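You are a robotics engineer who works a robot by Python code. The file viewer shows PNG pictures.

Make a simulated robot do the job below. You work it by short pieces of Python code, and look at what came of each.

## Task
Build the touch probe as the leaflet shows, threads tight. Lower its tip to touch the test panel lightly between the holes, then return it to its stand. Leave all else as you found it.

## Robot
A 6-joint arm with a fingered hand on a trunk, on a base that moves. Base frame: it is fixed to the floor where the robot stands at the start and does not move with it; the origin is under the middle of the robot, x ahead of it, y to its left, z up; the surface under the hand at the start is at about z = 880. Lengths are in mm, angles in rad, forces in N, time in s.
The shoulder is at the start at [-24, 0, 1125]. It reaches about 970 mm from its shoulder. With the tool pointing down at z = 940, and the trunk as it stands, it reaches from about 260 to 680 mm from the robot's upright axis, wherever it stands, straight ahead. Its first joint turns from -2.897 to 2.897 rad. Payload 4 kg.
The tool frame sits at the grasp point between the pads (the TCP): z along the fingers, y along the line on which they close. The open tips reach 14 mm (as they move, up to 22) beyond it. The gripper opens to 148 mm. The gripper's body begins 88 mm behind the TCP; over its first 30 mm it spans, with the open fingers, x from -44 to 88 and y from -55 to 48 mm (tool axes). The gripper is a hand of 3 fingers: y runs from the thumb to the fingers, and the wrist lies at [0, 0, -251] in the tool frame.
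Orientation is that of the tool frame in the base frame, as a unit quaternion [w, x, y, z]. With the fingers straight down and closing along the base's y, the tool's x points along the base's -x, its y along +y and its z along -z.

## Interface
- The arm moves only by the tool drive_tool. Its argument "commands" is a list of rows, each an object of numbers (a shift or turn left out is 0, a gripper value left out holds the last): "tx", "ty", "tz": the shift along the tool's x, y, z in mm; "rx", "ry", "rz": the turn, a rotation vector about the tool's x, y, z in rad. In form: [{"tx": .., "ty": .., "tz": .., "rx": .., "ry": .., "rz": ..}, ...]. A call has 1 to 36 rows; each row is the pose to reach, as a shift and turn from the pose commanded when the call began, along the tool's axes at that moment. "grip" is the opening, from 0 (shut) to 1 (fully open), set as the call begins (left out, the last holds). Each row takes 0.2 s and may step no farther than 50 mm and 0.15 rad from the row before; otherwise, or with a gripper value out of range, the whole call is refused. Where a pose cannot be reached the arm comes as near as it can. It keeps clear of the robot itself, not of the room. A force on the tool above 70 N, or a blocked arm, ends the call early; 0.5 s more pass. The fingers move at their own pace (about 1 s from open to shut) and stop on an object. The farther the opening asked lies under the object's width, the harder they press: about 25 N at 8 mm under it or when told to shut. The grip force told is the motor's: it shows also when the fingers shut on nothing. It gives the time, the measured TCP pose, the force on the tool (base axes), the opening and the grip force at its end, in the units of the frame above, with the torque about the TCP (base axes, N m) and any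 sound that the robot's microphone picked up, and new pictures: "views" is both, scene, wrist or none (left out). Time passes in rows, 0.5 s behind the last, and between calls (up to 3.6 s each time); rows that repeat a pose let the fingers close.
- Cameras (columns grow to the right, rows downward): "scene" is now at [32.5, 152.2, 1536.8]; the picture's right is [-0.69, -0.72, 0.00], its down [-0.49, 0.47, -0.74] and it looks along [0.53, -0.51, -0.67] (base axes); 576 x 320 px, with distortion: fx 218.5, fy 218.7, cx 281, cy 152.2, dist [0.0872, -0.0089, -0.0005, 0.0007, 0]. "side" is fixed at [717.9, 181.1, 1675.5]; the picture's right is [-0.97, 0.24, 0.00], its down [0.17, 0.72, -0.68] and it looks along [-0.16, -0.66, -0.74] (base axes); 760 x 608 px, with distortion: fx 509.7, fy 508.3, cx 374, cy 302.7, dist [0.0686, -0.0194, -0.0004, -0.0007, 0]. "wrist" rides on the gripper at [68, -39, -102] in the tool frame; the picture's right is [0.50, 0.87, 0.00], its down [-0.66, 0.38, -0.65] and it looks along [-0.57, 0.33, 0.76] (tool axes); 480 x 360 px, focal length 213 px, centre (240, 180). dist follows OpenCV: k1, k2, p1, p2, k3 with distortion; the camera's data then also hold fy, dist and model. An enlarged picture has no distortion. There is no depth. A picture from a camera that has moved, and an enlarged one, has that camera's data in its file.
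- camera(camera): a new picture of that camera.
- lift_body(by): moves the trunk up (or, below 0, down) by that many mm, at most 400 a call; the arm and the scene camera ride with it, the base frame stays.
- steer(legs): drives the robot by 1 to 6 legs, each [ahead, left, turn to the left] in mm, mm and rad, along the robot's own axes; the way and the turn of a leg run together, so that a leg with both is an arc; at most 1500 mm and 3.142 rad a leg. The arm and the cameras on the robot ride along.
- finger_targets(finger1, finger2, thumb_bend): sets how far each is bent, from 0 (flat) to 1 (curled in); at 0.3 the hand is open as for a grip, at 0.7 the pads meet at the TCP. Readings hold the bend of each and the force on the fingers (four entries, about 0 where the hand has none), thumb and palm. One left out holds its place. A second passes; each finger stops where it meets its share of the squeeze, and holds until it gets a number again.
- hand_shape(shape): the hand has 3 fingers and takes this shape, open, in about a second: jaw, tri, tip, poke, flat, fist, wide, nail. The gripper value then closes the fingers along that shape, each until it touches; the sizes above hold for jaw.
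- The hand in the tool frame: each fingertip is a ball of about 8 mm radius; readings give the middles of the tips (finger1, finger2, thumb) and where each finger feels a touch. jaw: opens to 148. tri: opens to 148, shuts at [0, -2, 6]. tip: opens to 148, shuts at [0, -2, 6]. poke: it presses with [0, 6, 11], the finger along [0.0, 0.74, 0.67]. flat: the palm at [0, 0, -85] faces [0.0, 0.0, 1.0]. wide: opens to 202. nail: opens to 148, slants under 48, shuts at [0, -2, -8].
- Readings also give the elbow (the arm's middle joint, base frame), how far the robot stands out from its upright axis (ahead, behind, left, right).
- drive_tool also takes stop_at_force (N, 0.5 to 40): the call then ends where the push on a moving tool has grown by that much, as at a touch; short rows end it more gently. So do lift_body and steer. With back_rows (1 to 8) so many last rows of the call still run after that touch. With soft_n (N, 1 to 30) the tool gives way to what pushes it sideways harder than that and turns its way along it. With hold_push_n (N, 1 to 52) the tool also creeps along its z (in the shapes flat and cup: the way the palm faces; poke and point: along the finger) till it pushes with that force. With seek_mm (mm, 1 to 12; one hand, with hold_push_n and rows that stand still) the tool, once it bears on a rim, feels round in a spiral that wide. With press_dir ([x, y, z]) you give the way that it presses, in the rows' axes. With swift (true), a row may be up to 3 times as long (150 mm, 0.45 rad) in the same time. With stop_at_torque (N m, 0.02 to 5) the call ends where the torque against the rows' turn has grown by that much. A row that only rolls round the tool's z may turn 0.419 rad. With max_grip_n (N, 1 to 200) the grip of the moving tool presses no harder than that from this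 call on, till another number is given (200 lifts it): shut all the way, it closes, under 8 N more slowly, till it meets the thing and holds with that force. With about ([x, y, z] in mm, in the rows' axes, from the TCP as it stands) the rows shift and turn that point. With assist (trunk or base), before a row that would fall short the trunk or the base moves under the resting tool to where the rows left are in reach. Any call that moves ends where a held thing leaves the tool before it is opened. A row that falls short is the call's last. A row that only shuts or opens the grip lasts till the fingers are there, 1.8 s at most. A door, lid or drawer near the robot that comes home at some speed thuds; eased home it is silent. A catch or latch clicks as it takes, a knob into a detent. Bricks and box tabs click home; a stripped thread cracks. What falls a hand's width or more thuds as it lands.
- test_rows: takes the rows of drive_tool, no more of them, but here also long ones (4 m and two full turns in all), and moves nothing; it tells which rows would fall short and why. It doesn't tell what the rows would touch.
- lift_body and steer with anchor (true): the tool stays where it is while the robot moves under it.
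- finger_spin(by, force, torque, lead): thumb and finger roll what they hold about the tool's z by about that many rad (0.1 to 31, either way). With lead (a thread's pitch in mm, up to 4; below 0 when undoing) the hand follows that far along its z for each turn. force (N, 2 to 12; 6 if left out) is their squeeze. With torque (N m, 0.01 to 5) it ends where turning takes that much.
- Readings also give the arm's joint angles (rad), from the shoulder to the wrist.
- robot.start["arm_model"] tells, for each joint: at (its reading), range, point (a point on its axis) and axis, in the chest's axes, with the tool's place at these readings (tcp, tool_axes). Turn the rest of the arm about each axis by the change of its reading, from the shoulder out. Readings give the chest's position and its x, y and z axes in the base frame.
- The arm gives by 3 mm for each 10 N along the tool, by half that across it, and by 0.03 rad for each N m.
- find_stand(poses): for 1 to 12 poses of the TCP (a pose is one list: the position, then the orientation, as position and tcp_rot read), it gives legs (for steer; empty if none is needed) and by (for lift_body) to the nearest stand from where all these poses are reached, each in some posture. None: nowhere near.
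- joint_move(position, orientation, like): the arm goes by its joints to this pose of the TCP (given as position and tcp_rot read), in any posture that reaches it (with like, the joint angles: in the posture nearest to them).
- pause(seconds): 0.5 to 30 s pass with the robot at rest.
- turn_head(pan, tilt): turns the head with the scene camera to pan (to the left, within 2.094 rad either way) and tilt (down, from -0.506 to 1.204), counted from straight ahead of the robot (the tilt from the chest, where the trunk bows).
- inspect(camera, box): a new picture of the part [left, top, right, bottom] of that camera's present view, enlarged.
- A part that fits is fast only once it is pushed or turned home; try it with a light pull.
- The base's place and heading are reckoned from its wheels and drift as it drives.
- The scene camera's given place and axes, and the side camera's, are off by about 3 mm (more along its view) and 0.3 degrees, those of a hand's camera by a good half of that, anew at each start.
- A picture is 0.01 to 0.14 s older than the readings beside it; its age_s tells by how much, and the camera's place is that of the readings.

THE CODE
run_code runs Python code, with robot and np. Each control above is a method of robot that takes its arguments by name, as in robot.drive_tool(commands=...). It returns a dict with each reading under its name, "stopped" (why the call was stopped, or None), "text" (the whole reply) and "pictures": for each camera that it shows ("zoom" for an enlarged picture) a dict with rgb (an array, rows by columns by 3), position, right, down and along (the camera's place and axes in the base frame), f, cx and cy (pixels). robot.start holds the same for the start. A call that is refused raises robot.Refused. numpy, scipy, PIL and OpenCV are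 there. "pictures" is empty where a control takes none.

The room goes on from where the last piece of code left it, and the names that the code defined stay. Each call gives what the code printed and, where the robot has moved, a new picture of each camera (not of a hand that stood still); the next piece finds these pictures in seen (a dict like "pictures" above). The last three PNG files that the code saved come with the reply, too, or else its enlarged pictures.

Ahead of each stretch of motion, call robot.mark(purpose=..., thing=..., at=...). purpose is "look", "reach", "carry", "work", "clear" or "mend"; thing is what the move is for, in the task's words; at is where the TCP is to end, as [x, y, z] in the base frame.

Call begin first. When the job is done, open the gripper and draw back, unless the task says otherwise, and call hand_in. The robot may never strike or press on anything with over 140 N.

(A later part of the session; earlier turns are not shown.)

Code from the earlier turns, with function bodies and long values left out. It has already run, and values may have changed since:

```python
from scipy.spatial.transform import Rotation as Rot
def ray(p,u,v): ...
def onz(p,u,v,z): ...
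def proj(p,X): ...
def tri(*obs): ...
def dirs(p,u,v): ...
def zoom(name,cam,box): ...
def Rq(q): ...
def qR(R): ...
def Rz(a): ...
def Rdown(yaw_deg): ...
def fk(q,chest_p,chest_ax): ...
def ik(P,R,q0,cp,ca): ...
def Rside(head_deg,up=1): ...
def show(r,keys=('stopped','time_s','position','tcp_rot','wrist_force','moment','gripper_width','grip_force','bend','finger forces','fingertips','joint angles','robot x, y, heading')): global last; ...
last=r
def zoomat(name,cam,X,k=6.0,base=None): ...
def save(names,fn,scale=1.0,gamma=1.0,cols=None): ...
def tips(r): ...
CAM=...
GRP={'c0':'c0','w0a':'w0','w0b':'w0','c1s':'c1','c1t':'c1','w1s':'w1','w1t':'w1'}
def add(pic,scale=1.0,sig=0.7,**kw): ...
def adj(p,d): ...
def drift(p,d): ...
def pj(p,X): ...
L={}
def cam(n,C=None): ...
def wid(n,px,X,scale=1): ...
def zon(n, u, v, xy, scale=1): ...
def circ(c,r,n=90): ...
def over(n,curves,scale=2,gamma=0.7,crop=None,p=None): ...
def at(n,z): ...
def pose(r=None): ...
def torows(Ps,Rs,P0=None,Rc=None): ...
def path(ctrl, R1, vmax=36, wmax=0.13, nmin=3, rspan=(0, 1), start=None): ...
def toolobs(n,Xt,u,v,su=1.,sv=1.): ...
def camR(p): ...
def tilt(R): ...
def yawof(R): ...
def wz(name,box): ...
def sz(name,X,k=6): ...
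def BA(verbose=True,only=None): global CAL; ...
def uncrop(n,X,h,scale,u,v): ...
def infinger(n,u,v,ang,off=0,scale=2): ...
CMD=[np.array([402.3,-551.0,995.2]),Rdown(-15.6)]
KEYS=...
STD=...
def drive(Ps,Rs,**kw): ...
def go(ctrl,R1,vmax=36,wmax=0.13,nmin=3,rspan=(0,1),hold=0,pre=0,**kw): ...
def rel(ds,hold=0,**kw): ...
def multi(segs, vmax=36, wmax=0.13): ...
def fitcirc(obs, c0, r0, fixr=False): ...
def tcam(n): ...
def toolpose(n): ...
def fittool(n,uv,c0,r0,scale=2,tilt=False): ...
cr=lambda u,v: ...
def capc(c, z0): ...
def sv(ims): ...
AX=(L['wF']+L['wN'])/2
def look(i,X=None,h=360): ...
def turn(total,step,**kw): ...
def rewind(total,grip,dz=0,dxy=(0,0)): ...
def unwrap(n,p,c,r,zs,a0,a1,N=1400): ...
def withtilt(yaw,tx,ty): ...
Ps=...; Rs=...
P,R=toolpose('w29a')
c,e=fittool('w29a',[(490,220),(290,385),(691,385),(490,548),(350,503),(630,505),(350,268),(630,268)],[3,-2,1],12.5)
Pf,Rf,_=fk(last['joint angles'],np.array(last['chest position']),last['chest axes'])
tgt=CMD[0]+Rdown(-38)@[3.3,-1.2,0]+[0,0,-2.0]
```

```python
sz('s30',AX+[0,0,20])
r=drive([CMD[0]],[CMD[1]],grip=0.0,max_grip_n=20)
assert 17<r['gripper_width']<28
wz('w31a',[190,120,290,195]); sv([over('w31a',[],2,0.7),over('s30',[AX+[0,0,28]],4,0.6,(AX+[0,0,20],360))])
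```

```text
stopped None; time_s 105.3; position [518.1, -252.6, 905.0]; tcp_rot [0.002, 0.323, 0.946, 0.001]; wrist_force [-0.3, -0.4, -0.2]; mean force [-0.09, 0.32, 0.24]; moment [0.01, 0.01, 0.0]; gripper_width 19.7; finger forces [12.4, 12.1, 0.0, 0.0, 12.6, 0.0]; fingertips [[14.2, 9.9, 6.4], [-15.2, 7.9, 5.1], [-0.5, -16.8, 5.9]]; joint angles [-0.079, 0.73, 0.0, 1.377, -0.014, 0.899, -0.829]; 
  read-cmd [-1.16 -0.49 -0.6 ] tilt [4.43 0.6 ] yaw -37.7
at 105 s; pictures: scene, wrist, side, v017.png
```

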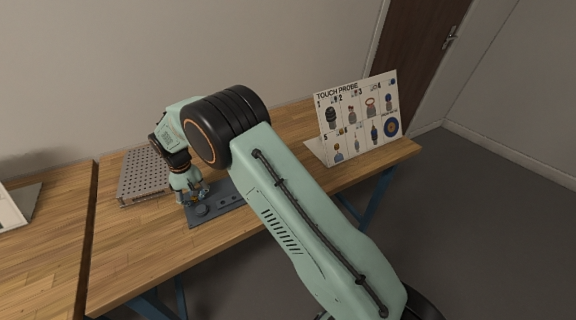

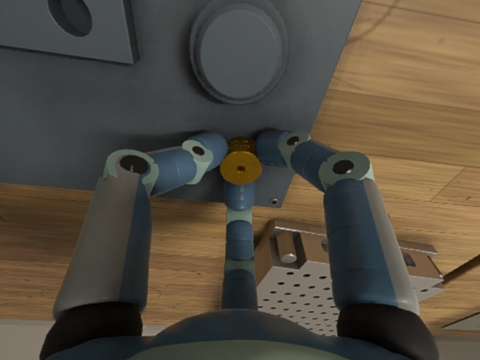

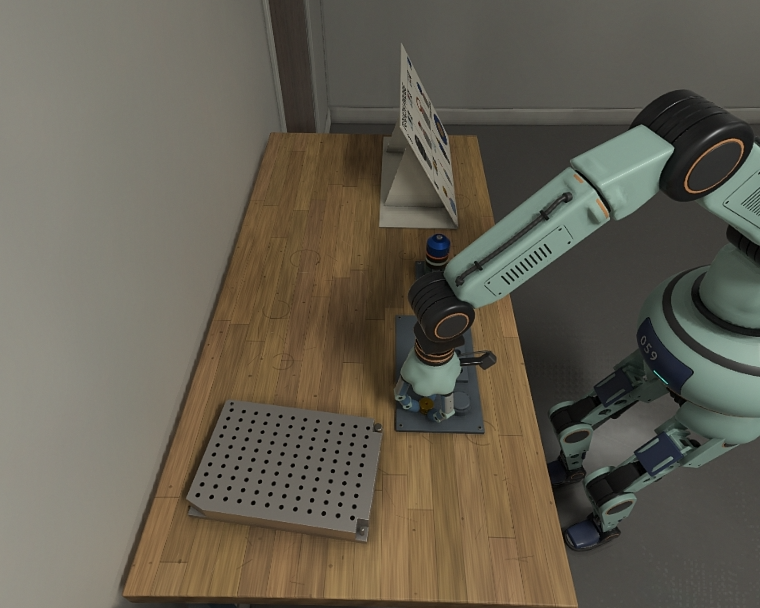

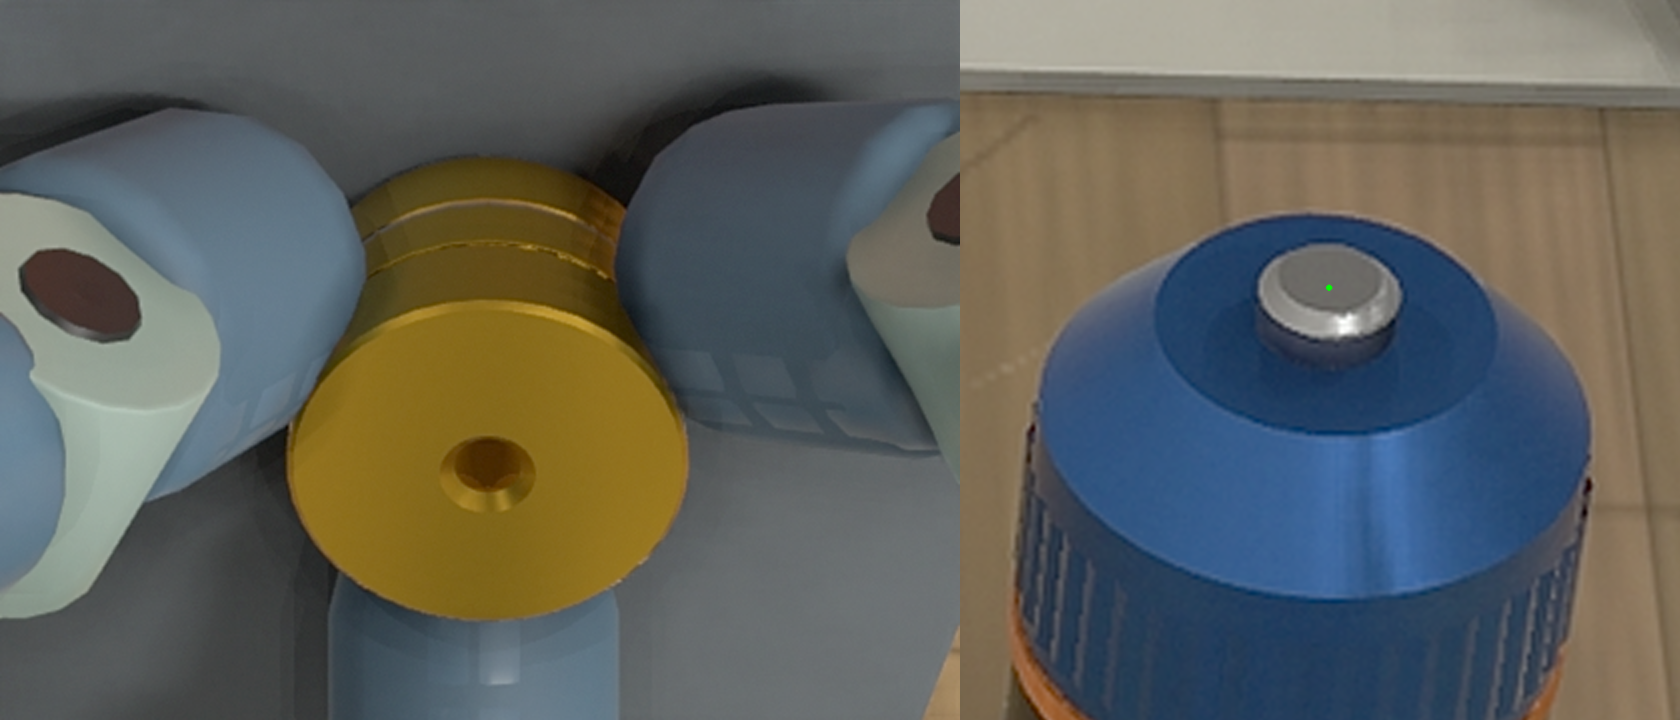

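```python
CMD[0]=CMD[0]+[-0.5,-0.3,-0.3]; CMD[1]=withtilt(-37.85,1.5,0.3)
tgt=np.array([399.9,-559.9,1031.]); P=CMD[0]
robot.mark(purpose='carry',thing='gold module',at=[tgt[0],tgt[1],1020])
r=go([P+[0,0,90],P+[-15,-40,175],tgt+[15,45,60],tgt+[0,0,42],tgt+[0,0,22],tgt],Rdown(44),vmax=34,wmax=0.14,rspan=(0.06,0.9))
wz('w32a',[190,110,290,185]); wz('w32b',[140,30,380,210]); sz('s32',AX+[0,0,30])
sc=robot.camera(camera='scene')['pictures']['scene']; zoomat('c32','scene',AX+[0,0,0],6,sc); CAM['c32']='scene'; GRP['c32']='c32'
sv([over('w32a',[],2,0.6),over('w32b',[],2,0.6)]); sv([over('c32',[],2.5,0.6)]); sv([over('s32',[],4,0.6,(AX+[0,0,30],360))])
```

```text
stopped None; time_s 109.4; position [399.8, -559.4, 1030.5]; tcp_rot [0.001, -0.376, 0.927, 0.0]; wrist_force [-0.2, -0.2, -1.1]; moment [-0.01, 0.0, -0.02]; gripper_width 19.8; finger forces [13.5, 11.5, 0.0, 0.0, 14.0, 0.1]; fingertips [[16.6, 9.4, 6.1], [-14.9, 8.7, 4.7], [-0.5, -16.8, 5.9]]; joint angles [0.517, 0.45, 0.0, 1.531, 0.079, 1.049, -2.897]; 
  read-cmd [-0.1  0.5 -0.5] tilt [1.85 0.75] yaw 44.2
at 109 s; pictures: scene, wrist, side, v018.png, v019.png, v020.png
```

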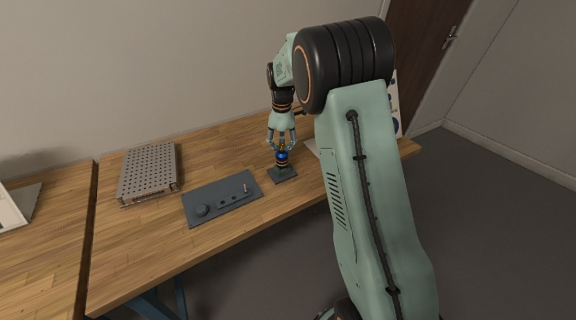

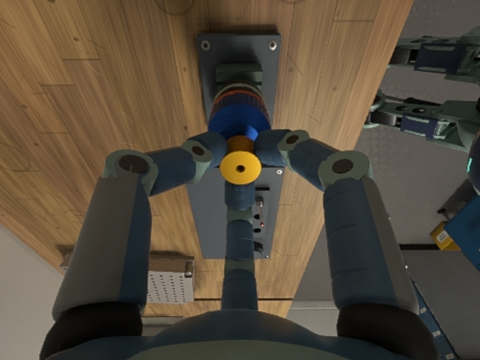

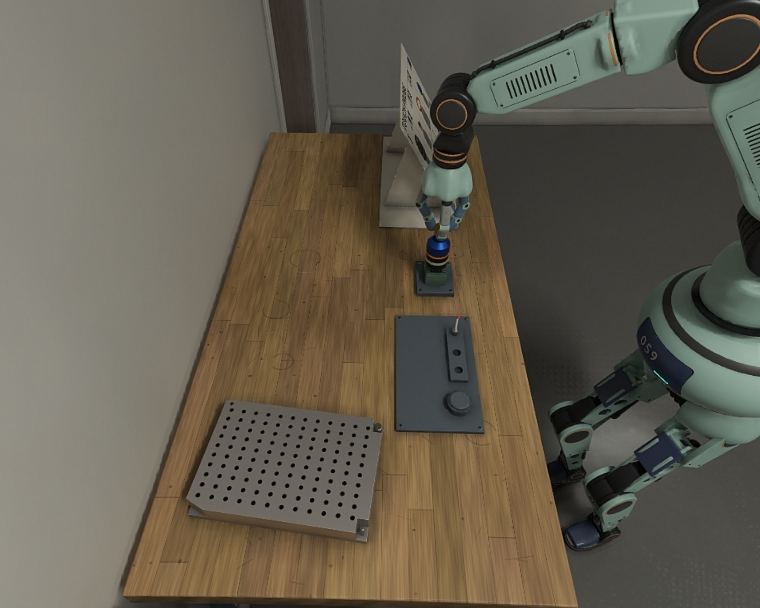

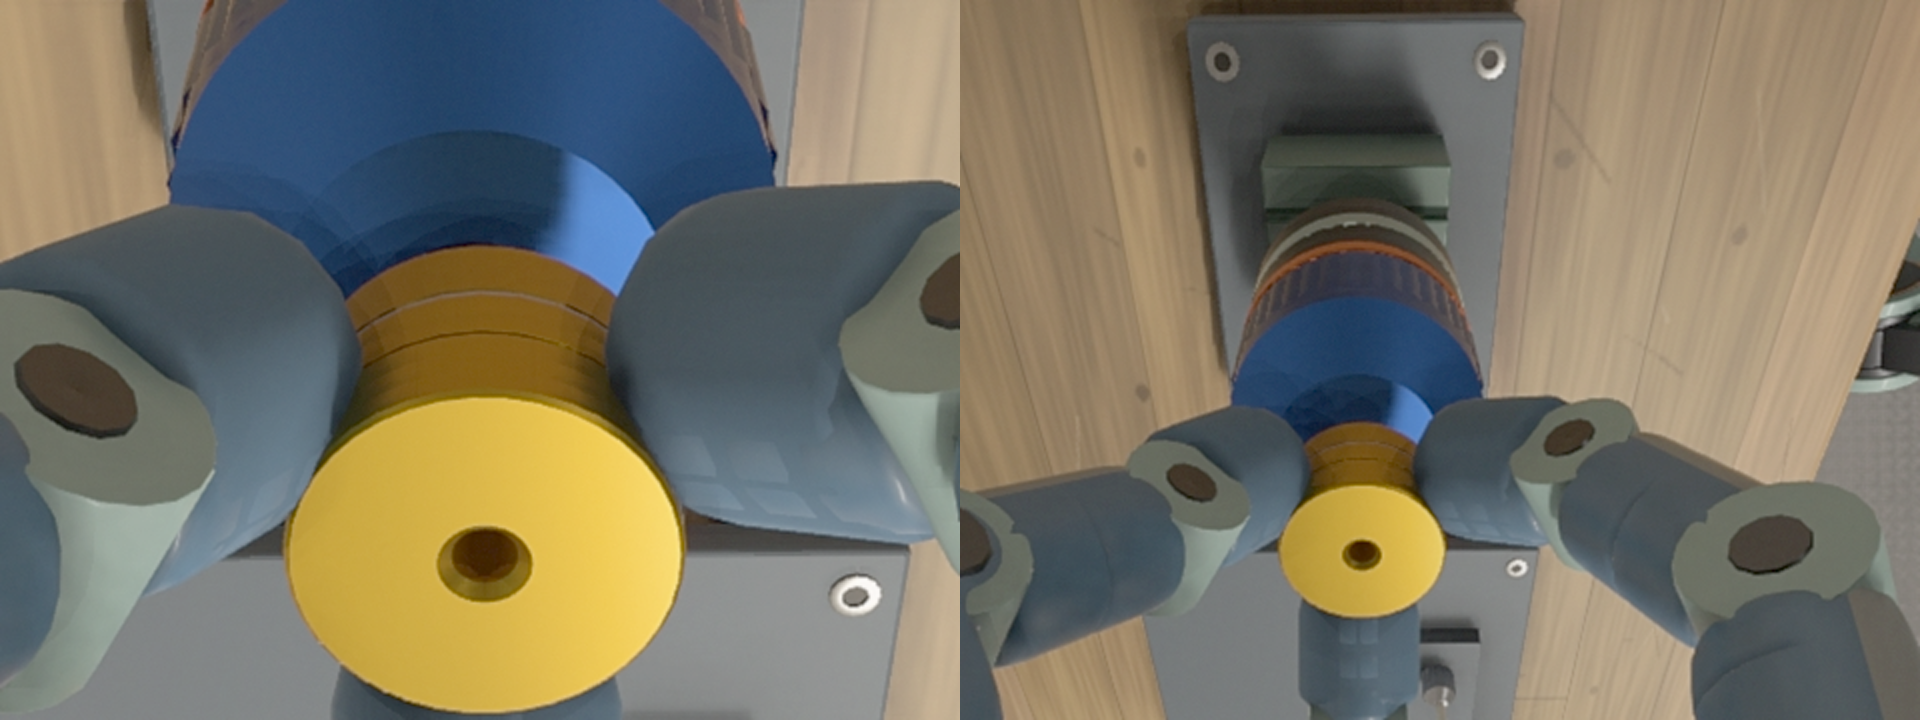

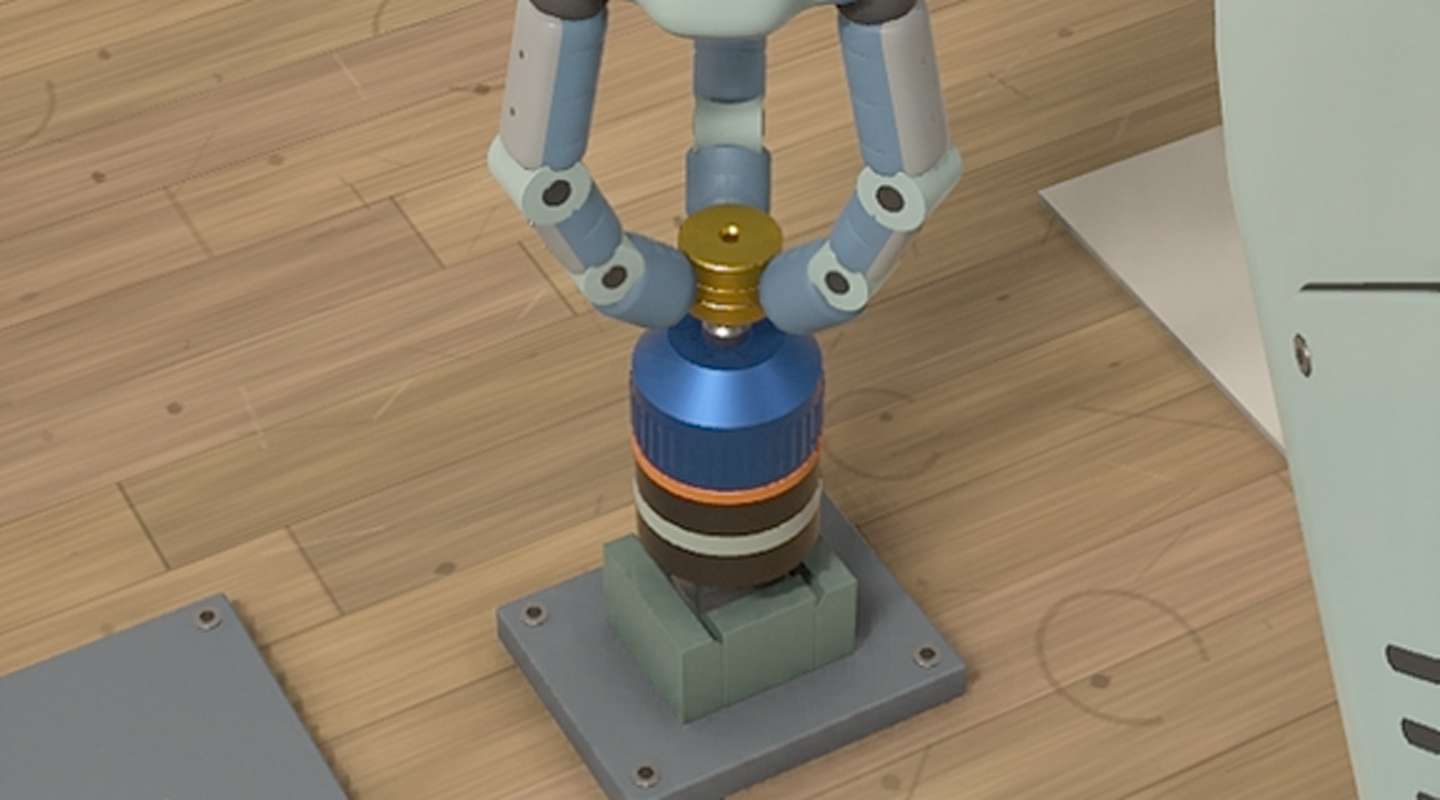

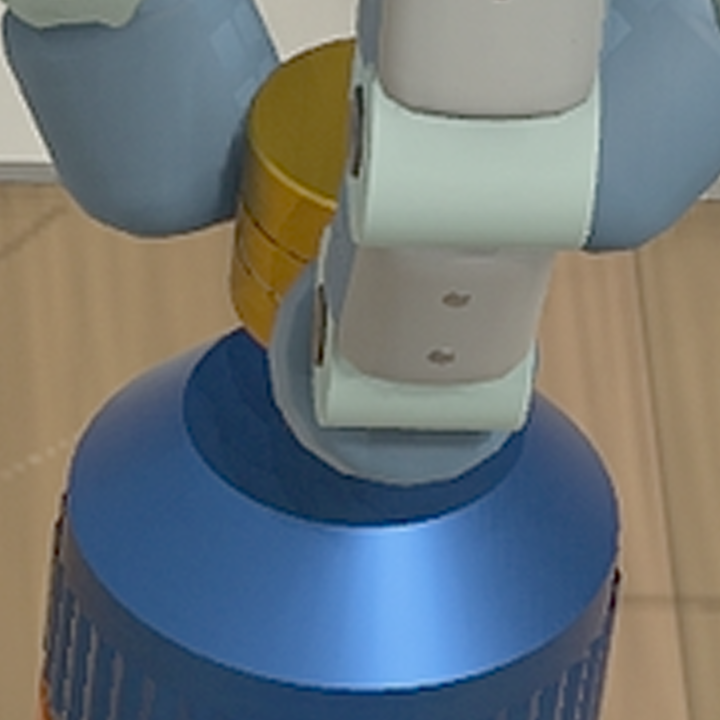

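```python
add('w32b',2,st3=(262,62),st4=(530,60),scr4=(556,568))
add('w32a',2,sig=1.2,g32=(485,563),scr4=(855,595))
add('c32',2.5,sig=0.5,scr3=(207,617),st1=(534,613),st2=(646,773),st4=(927,654),g32=(730,234))
AXold=AX.copy()
cr=lambda u,v: np.array(uncrop('s32',AX+[0,0,30],360,4,u,v))
fs=[cr(*a) for a in[(184,405),(225,335),(365,526),(260,497),(470,497),(520,440)]]
sk=[cr(*a) for a in[(69,500),(360,688),(180,641),(540,647),(618,520)]]
BA(False); AX=(L['wF']+L['wN'])/2; P,R=toolpose('w32a'); g=L['g32']
fw=[np.array(a)/2 for a in[(475,130),(360,168),(590,168),(640,218)]]
skw=[np.array(a)/2 for a in[(402,296),(310,322),(490,325)]]
fl=fitcirc([('s32',fs),('w32a',fw)],AX+[0,0,23],14.3); sk_=fitcirc([('s32',sk),('w32b',[np.array(a)/2 for a in[(398,296),(310,326),(486,326),(274,385),(520,385)]])],AX+[0,0,14],23.3)
print('tool',P,1000*R[:2,2],'module',g,R.T@(g-P),'flat',fl,'skirt',sk_,'axis',AX)
cs=[circ(g,12.5,40),circ(g-[0,0,18],12.5,40),circ(fl[0][:3],fl[0][3],40)]
sv([over('w32a',cs,2,0.6),over('s32',cs,4,0.6,(AX+[0,0,30],360))]); sv([over('c32',cs,6,0.6,(AX+[0,0,30],300))])
```

```text
rms 0.41 []
tool [ 398.89 -560.14 1029.78] [-1.8   6.19] module [ 398.34 -561.13 1031.92] [ 1.09 -0.31 -2.15] flat (array([ 399.06, -560.55, 1001.21,   14.2 ]), np.float64(0.2652233598492445)) skirt (array([ 398.92, -560.69,  990.75,   23.34]), np.float64(0.37836616318686833)) axis [ 398.99 -560.49  977.19]
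at 109 s; pictures: v021.png, v022.png
```

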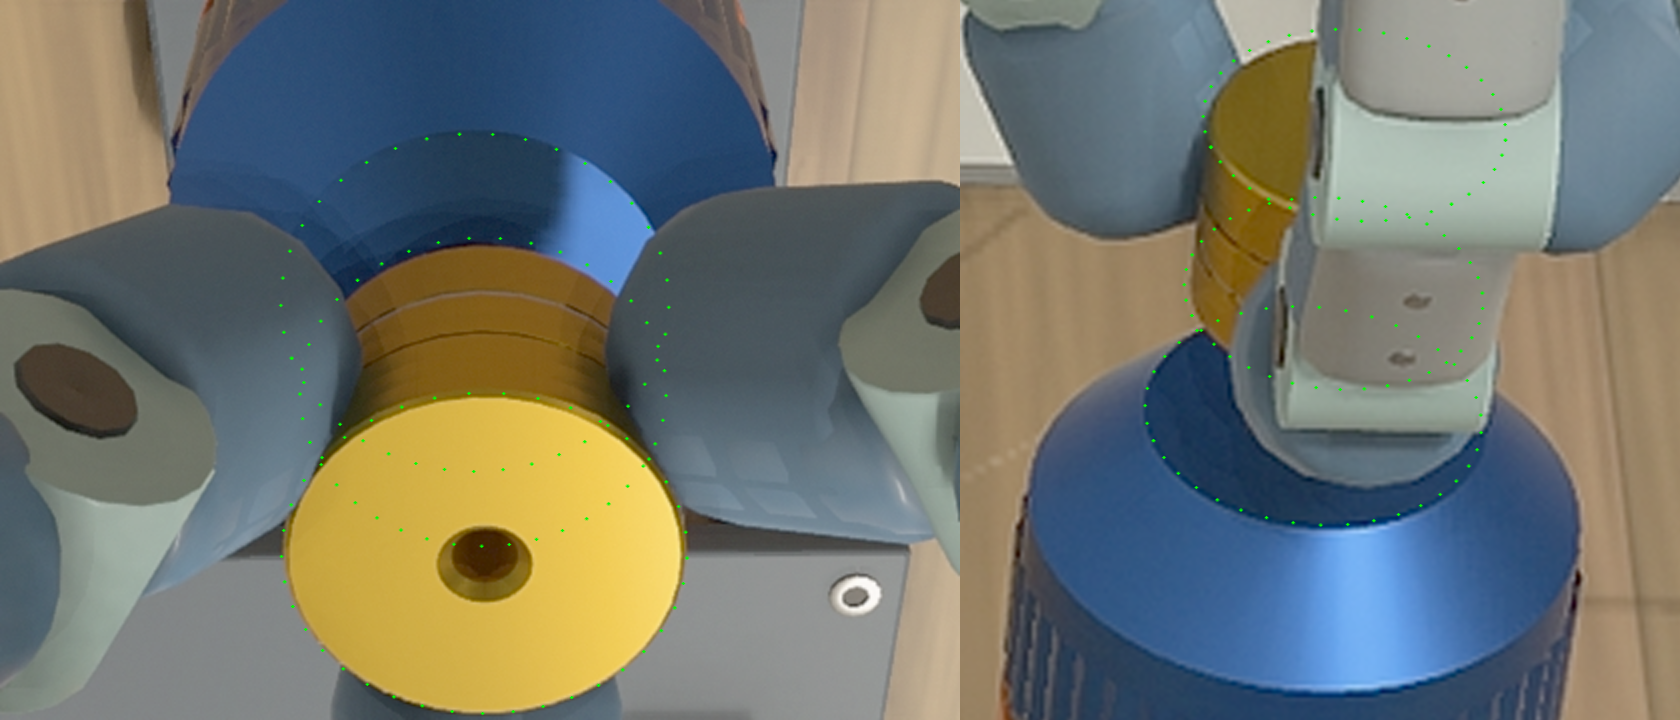

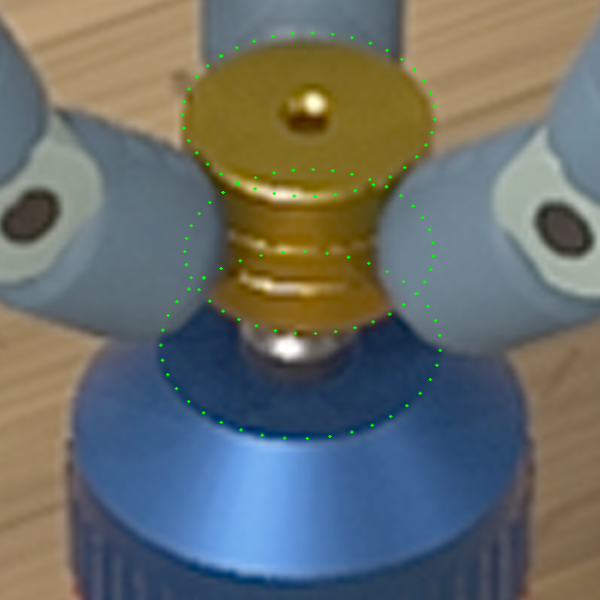

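```python
d=np.array([0.7,0.25,0]); C_before=CMD[0].copy(); R_before=CMD[1].copy()
r=rel([d+[0,0,-z] for z in (3,5,6.5,8,9.5,11,12.5,14)],stop_at_force=5)
def look(i,X=None,box=[190,110,290,185]):
    X=AX+[0,0,30] if X is None else X
    wz('w%da'%i,box); sz('s%d'%i,X)
    sc=robot.camera(camera='scene')['pictures']['scene']; zoomat('c%d'%i,'scene',X,6,sc); CAM['c%d'%i]='scene'; GRP['c%d'%i]='c%d'%i
    sv([over('w%da'%i,[],1.5,0.6),over('s%d'%i,[],4,0.6,(X,270)),over('c%d'%i,[],6,0.6,(X,270))])
look(33)
```

```text
stopped None; time_s 111.3; position [401.4, -559.5, 1017.0]; tcp_rot [0.001, -0.376, 0.927, 0.0]; wrist_force [0.4, 0.8, 0.9]; moment [-0.01, -0.02, 0.04]; gripper_width 19.8; finger forces [13.7, 11.5, 0.0, 0.0, 14.4, 0.1]; fingertips [[16.6, 9.4, 6.1], [-14.9, 8.7, 4.7], [-0.5, -16.8, 5.9]]; joint angles [0.513, 0.466, 0.0, 1.543, 0.08, 1.019, -2.896]; 
  read-cmd [0.8  0.15 0.  ] tilt [1.85 0.75] yaw 44.2
at 111 s; pictures: scene, wrist, side, v023.png
```

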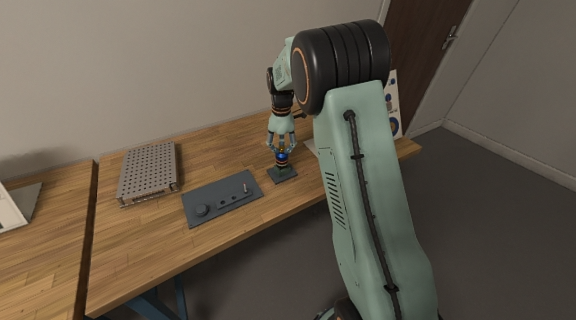

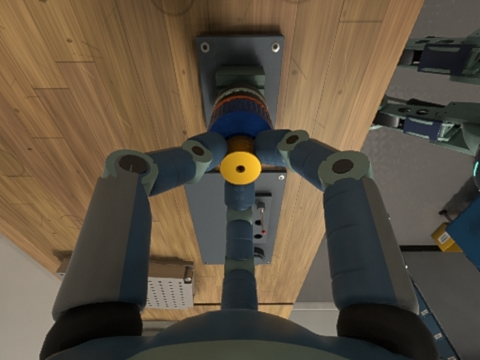

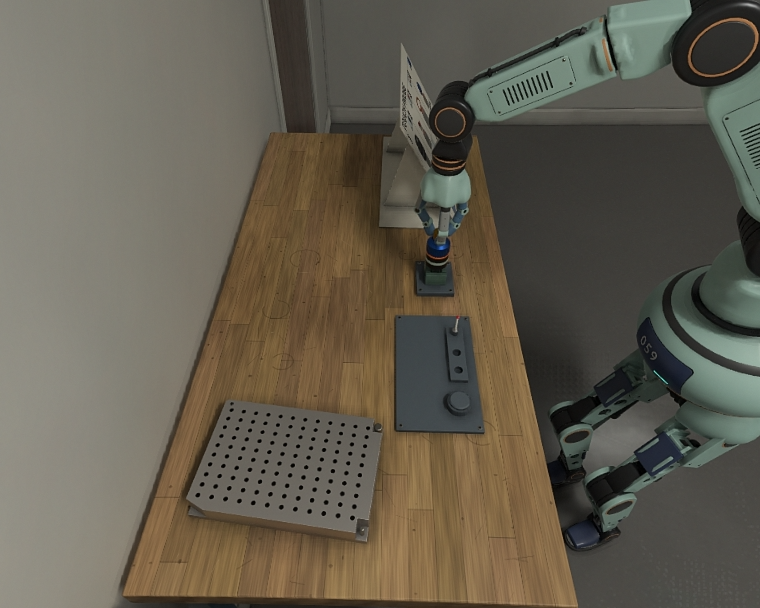

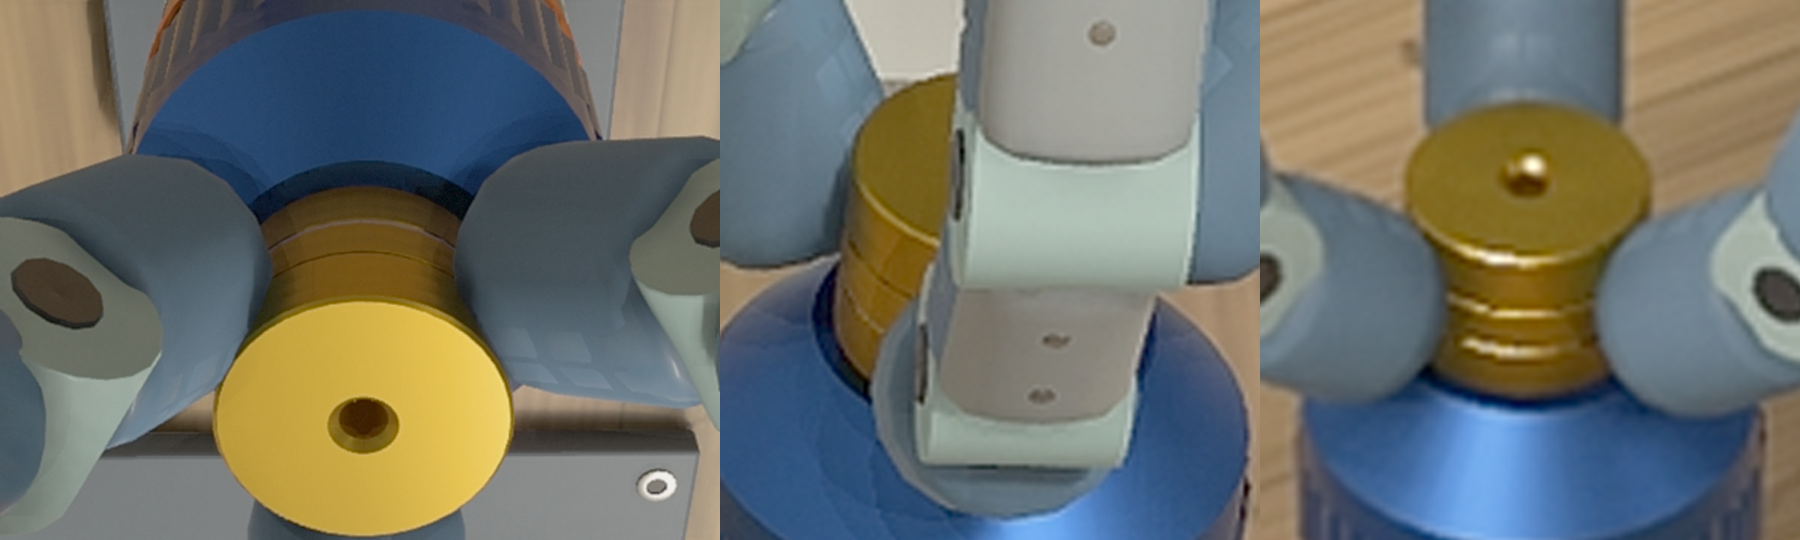

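```python
X=AX+[0,0,30]
print('scene z',zon('c33',*uncrop('c33',X,270,6,266,173),fl[0][:2]))
wz('w33b',[140,30,380,210])
sv([over('w33b',[L[k] for k in('st3','st4','scr4')],2,0.6)])
for z in (1019.2,):
    g=np.r_[fl[0][:2],z]; cs=[circ(g,12.3,40),circ(g-[0,0,18],12.3,40),circ(fl[0][:3],fl[0][3],40)]
    sv([over('s33',cs,6,0.6,(X,400)),over('c33',cs,10,0.6,(X,400))])
r=robot.pause(seconds=0.5) if False else None
```

```text
scene z 1020.1285090090281
at 111 s; pictures: v024.png, v025.png
```

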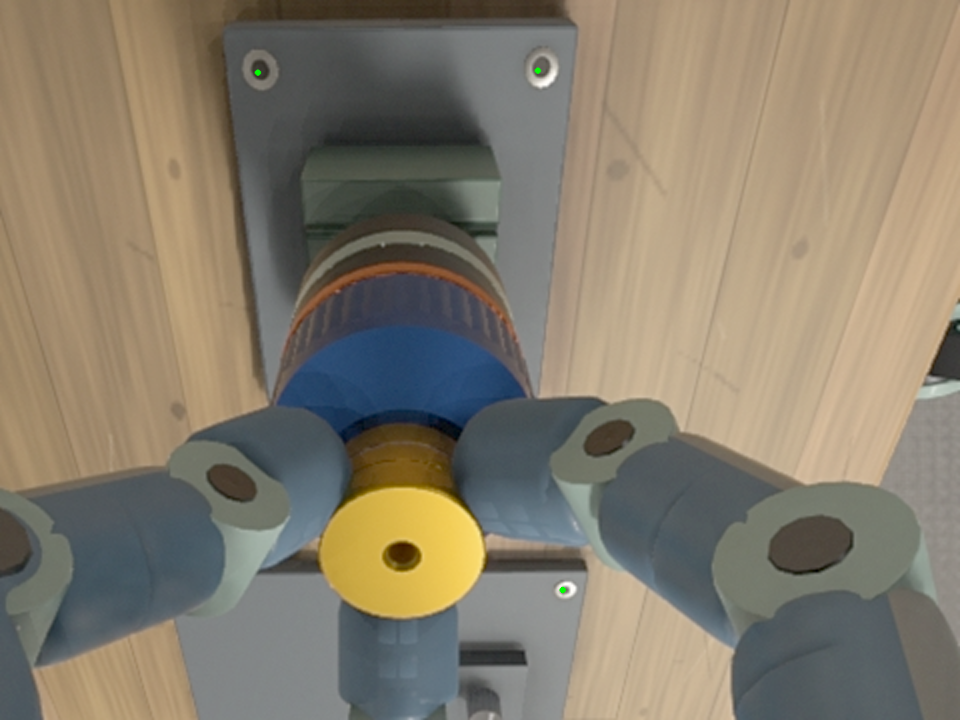

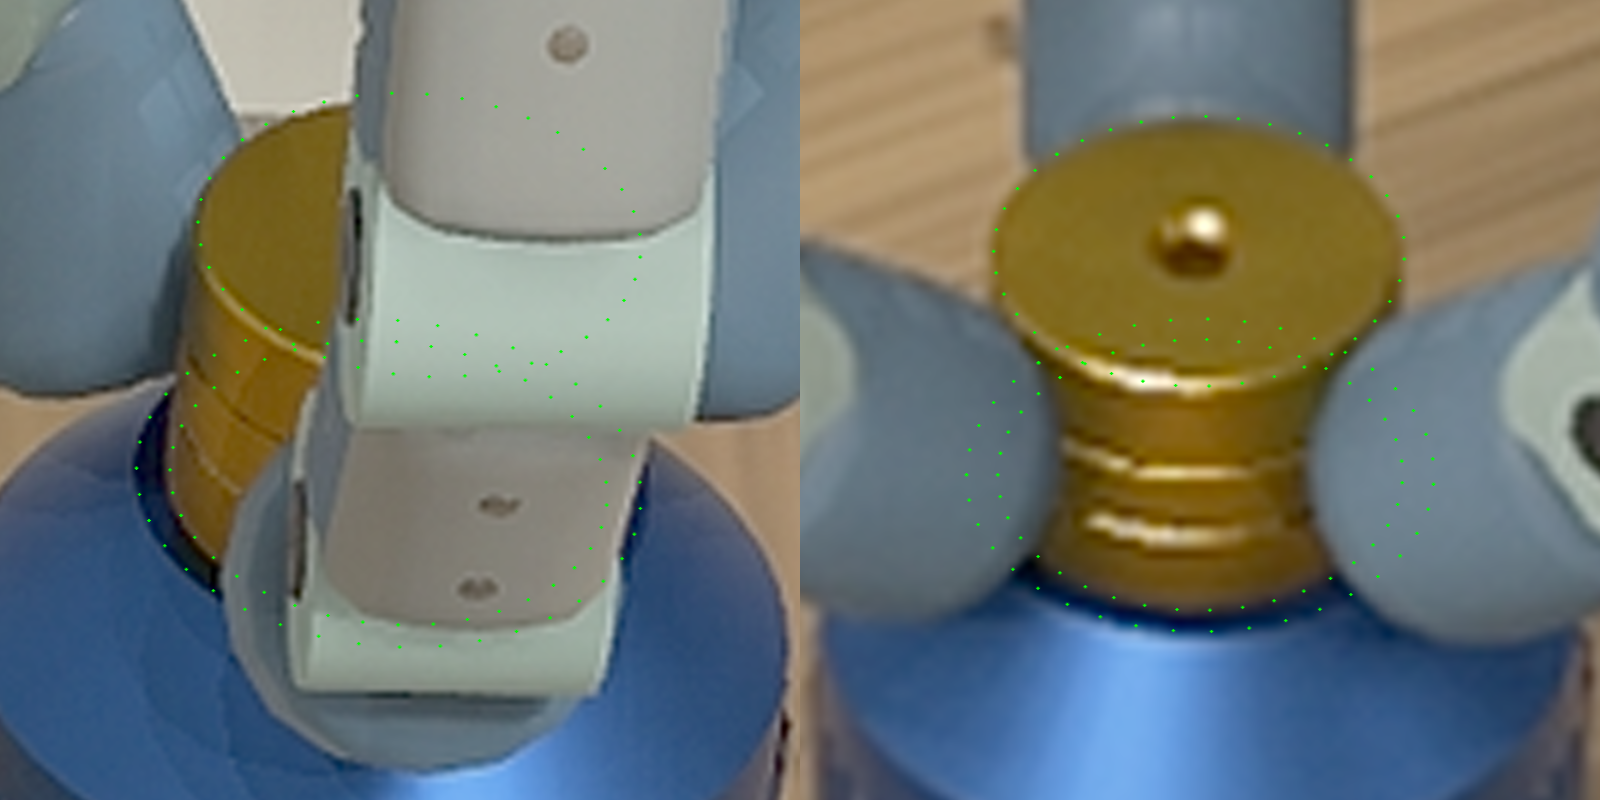

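```python
robot.mark(purpose='work',thing='gold module',at=[400.6,-559.7,1016])
C0_=CMD[0].copy()
r=robot.drive_tool(commands=[{}]*5,hold_push_n=9); print(r['text']); last=r
look(34)
```

```text
time_s: 112.8
position: [400.2, -559.3, 1014.7]
tcp_rot: [0.001, -0.376, 0.927, -0.001]
wrist_force: [-0.5, -0.3, 8.0]
mean force: [0.01, -0.53, 7.65]
moment: [-0.02, 0.03, 0.0]
gripper_width: 20.5
grip_force: 20.3
shape: jaw
bend: [0.65, 0.66, 0.64]
finger forces: [20.5, 17.1, 0.0, 0.0, 21.8, 0.0]
fingertips: [[15.1, 8.9, 5.1], [-14.9, 8.7, 4.7], [0.5, -17.2, 4.5]]
touch: [[12.0, 5.8, 4.9], [-10.7, 6.5, 5.3], [1.3, -12.2, 5.9]]
joint angles: [0.513, 0.468, 0.0, 1.545, 0.079, 1.014, -2.896]
elbow: [131.8, -396.6, 1416.2]
joints allow a turn about the tool's z of: [5.76, 0.0]
trunk travel left (down, up): [-275.0, 42.0]
robot x, y, heading: [-59.9, -299.6, -0.007]
stands out: [518.0, 278.0, 361.0, 366.0]
chest position: [-113.7, -297.7, 1128.7]
chest axes: [[0.9913, -0.0029, -0.1318], [0.0029, 1.0, -0.0002], [0.1318, -0.0002, 0.9913]]
head pan, tilt: [-0.766, 0.738]
heard: snap
at 113 s; pictures: scene, wrist, side, v026.png
```

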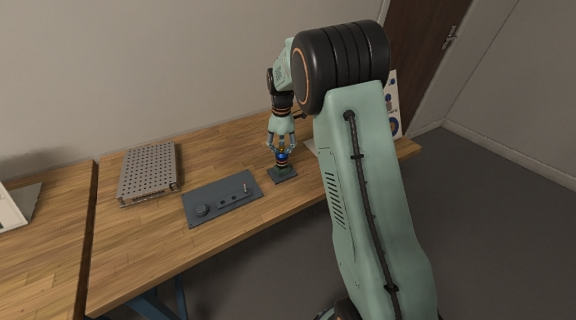

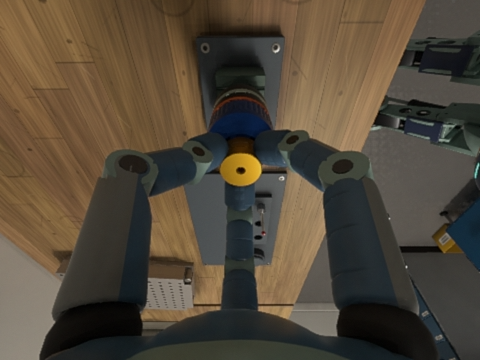

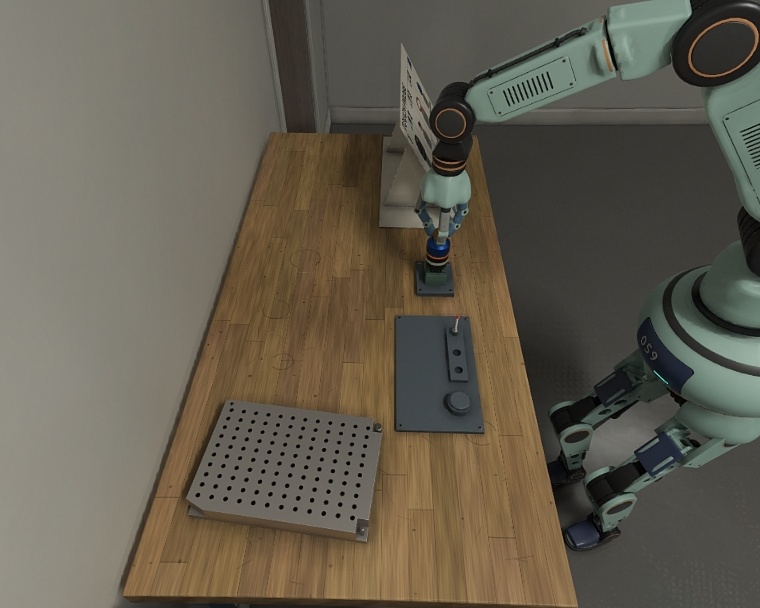

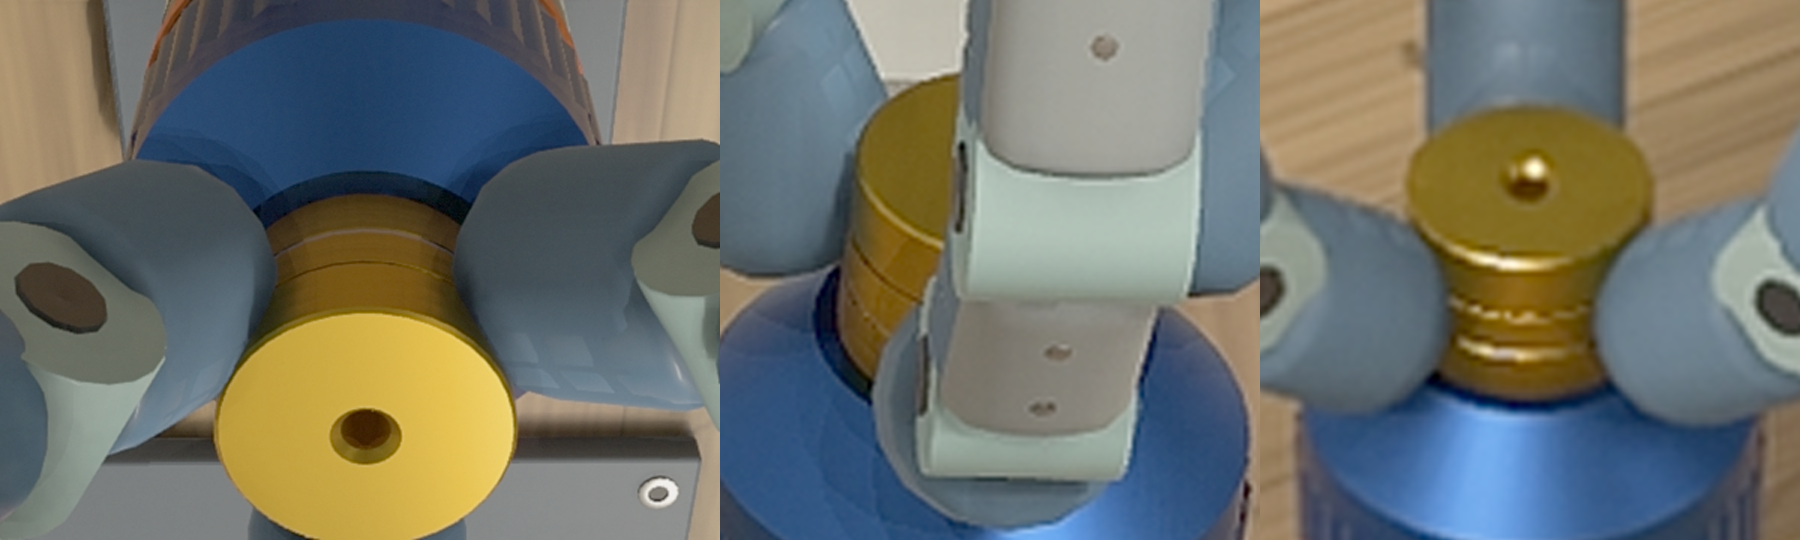

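```python
robot.mark(purpose='clear',thing='gold module',at=last['position'])
r=robot.drive_tool(commands=[{}],grip=0.26); show(r,KEYS); print([k for k in r if k not in STD])
sz('s35y',L['ruby']-[0,0,25]); wz('w35a',[190,110,290,185]); wz('w35b',[140,30,380,210])
ry=L['ruby']; print(ry,L['h1'],L['h2'])
def at(z): return np.r_[ry[:2],z]
cs=[circ(at(897.3),6,24),circ(at(907.3),6,24),circ(at(911),2.3,12),at(ry[2])]
sv([over('w5d',cs,2,0.7),over('s35y',cs,5,0.6,(ry-[0,0,25],360))])
sv([over('w35a',[],2,0.6),over('w35b',[],2,0.6)])
```

```text
stopped None; time_s 114.7; position [401.0, -559.3, 1015.9]; tcp_rot [0.001, -0.376, 0.926, 0.001]; wrist_force [-0.4, 0.2, 0.3]; mean force [0.16, -0.15, 0.47]; moment [-0.01, -0.02, -0.02]; gripper_width 38.9; finger forces [0.1, 0.1, 0.0, 0.1, 0.0, 0.0]; fingertips [[22.9, 12.6, 5.5], [-22.6, 14.0, 6.5], [-0.2, -27.9, 5.4]]; joint angles [0.513, 0.466, 0.0, 1.545, 0.08, 1.018, -2.897]; 
[]
[ 413.52 -393.37  947.75] [ 435.74 -311.33  897.43] [ 425.17 -349.87  897.25]
at 115 s; pictures: scene, wrist, side, v027.png, v028.png
```

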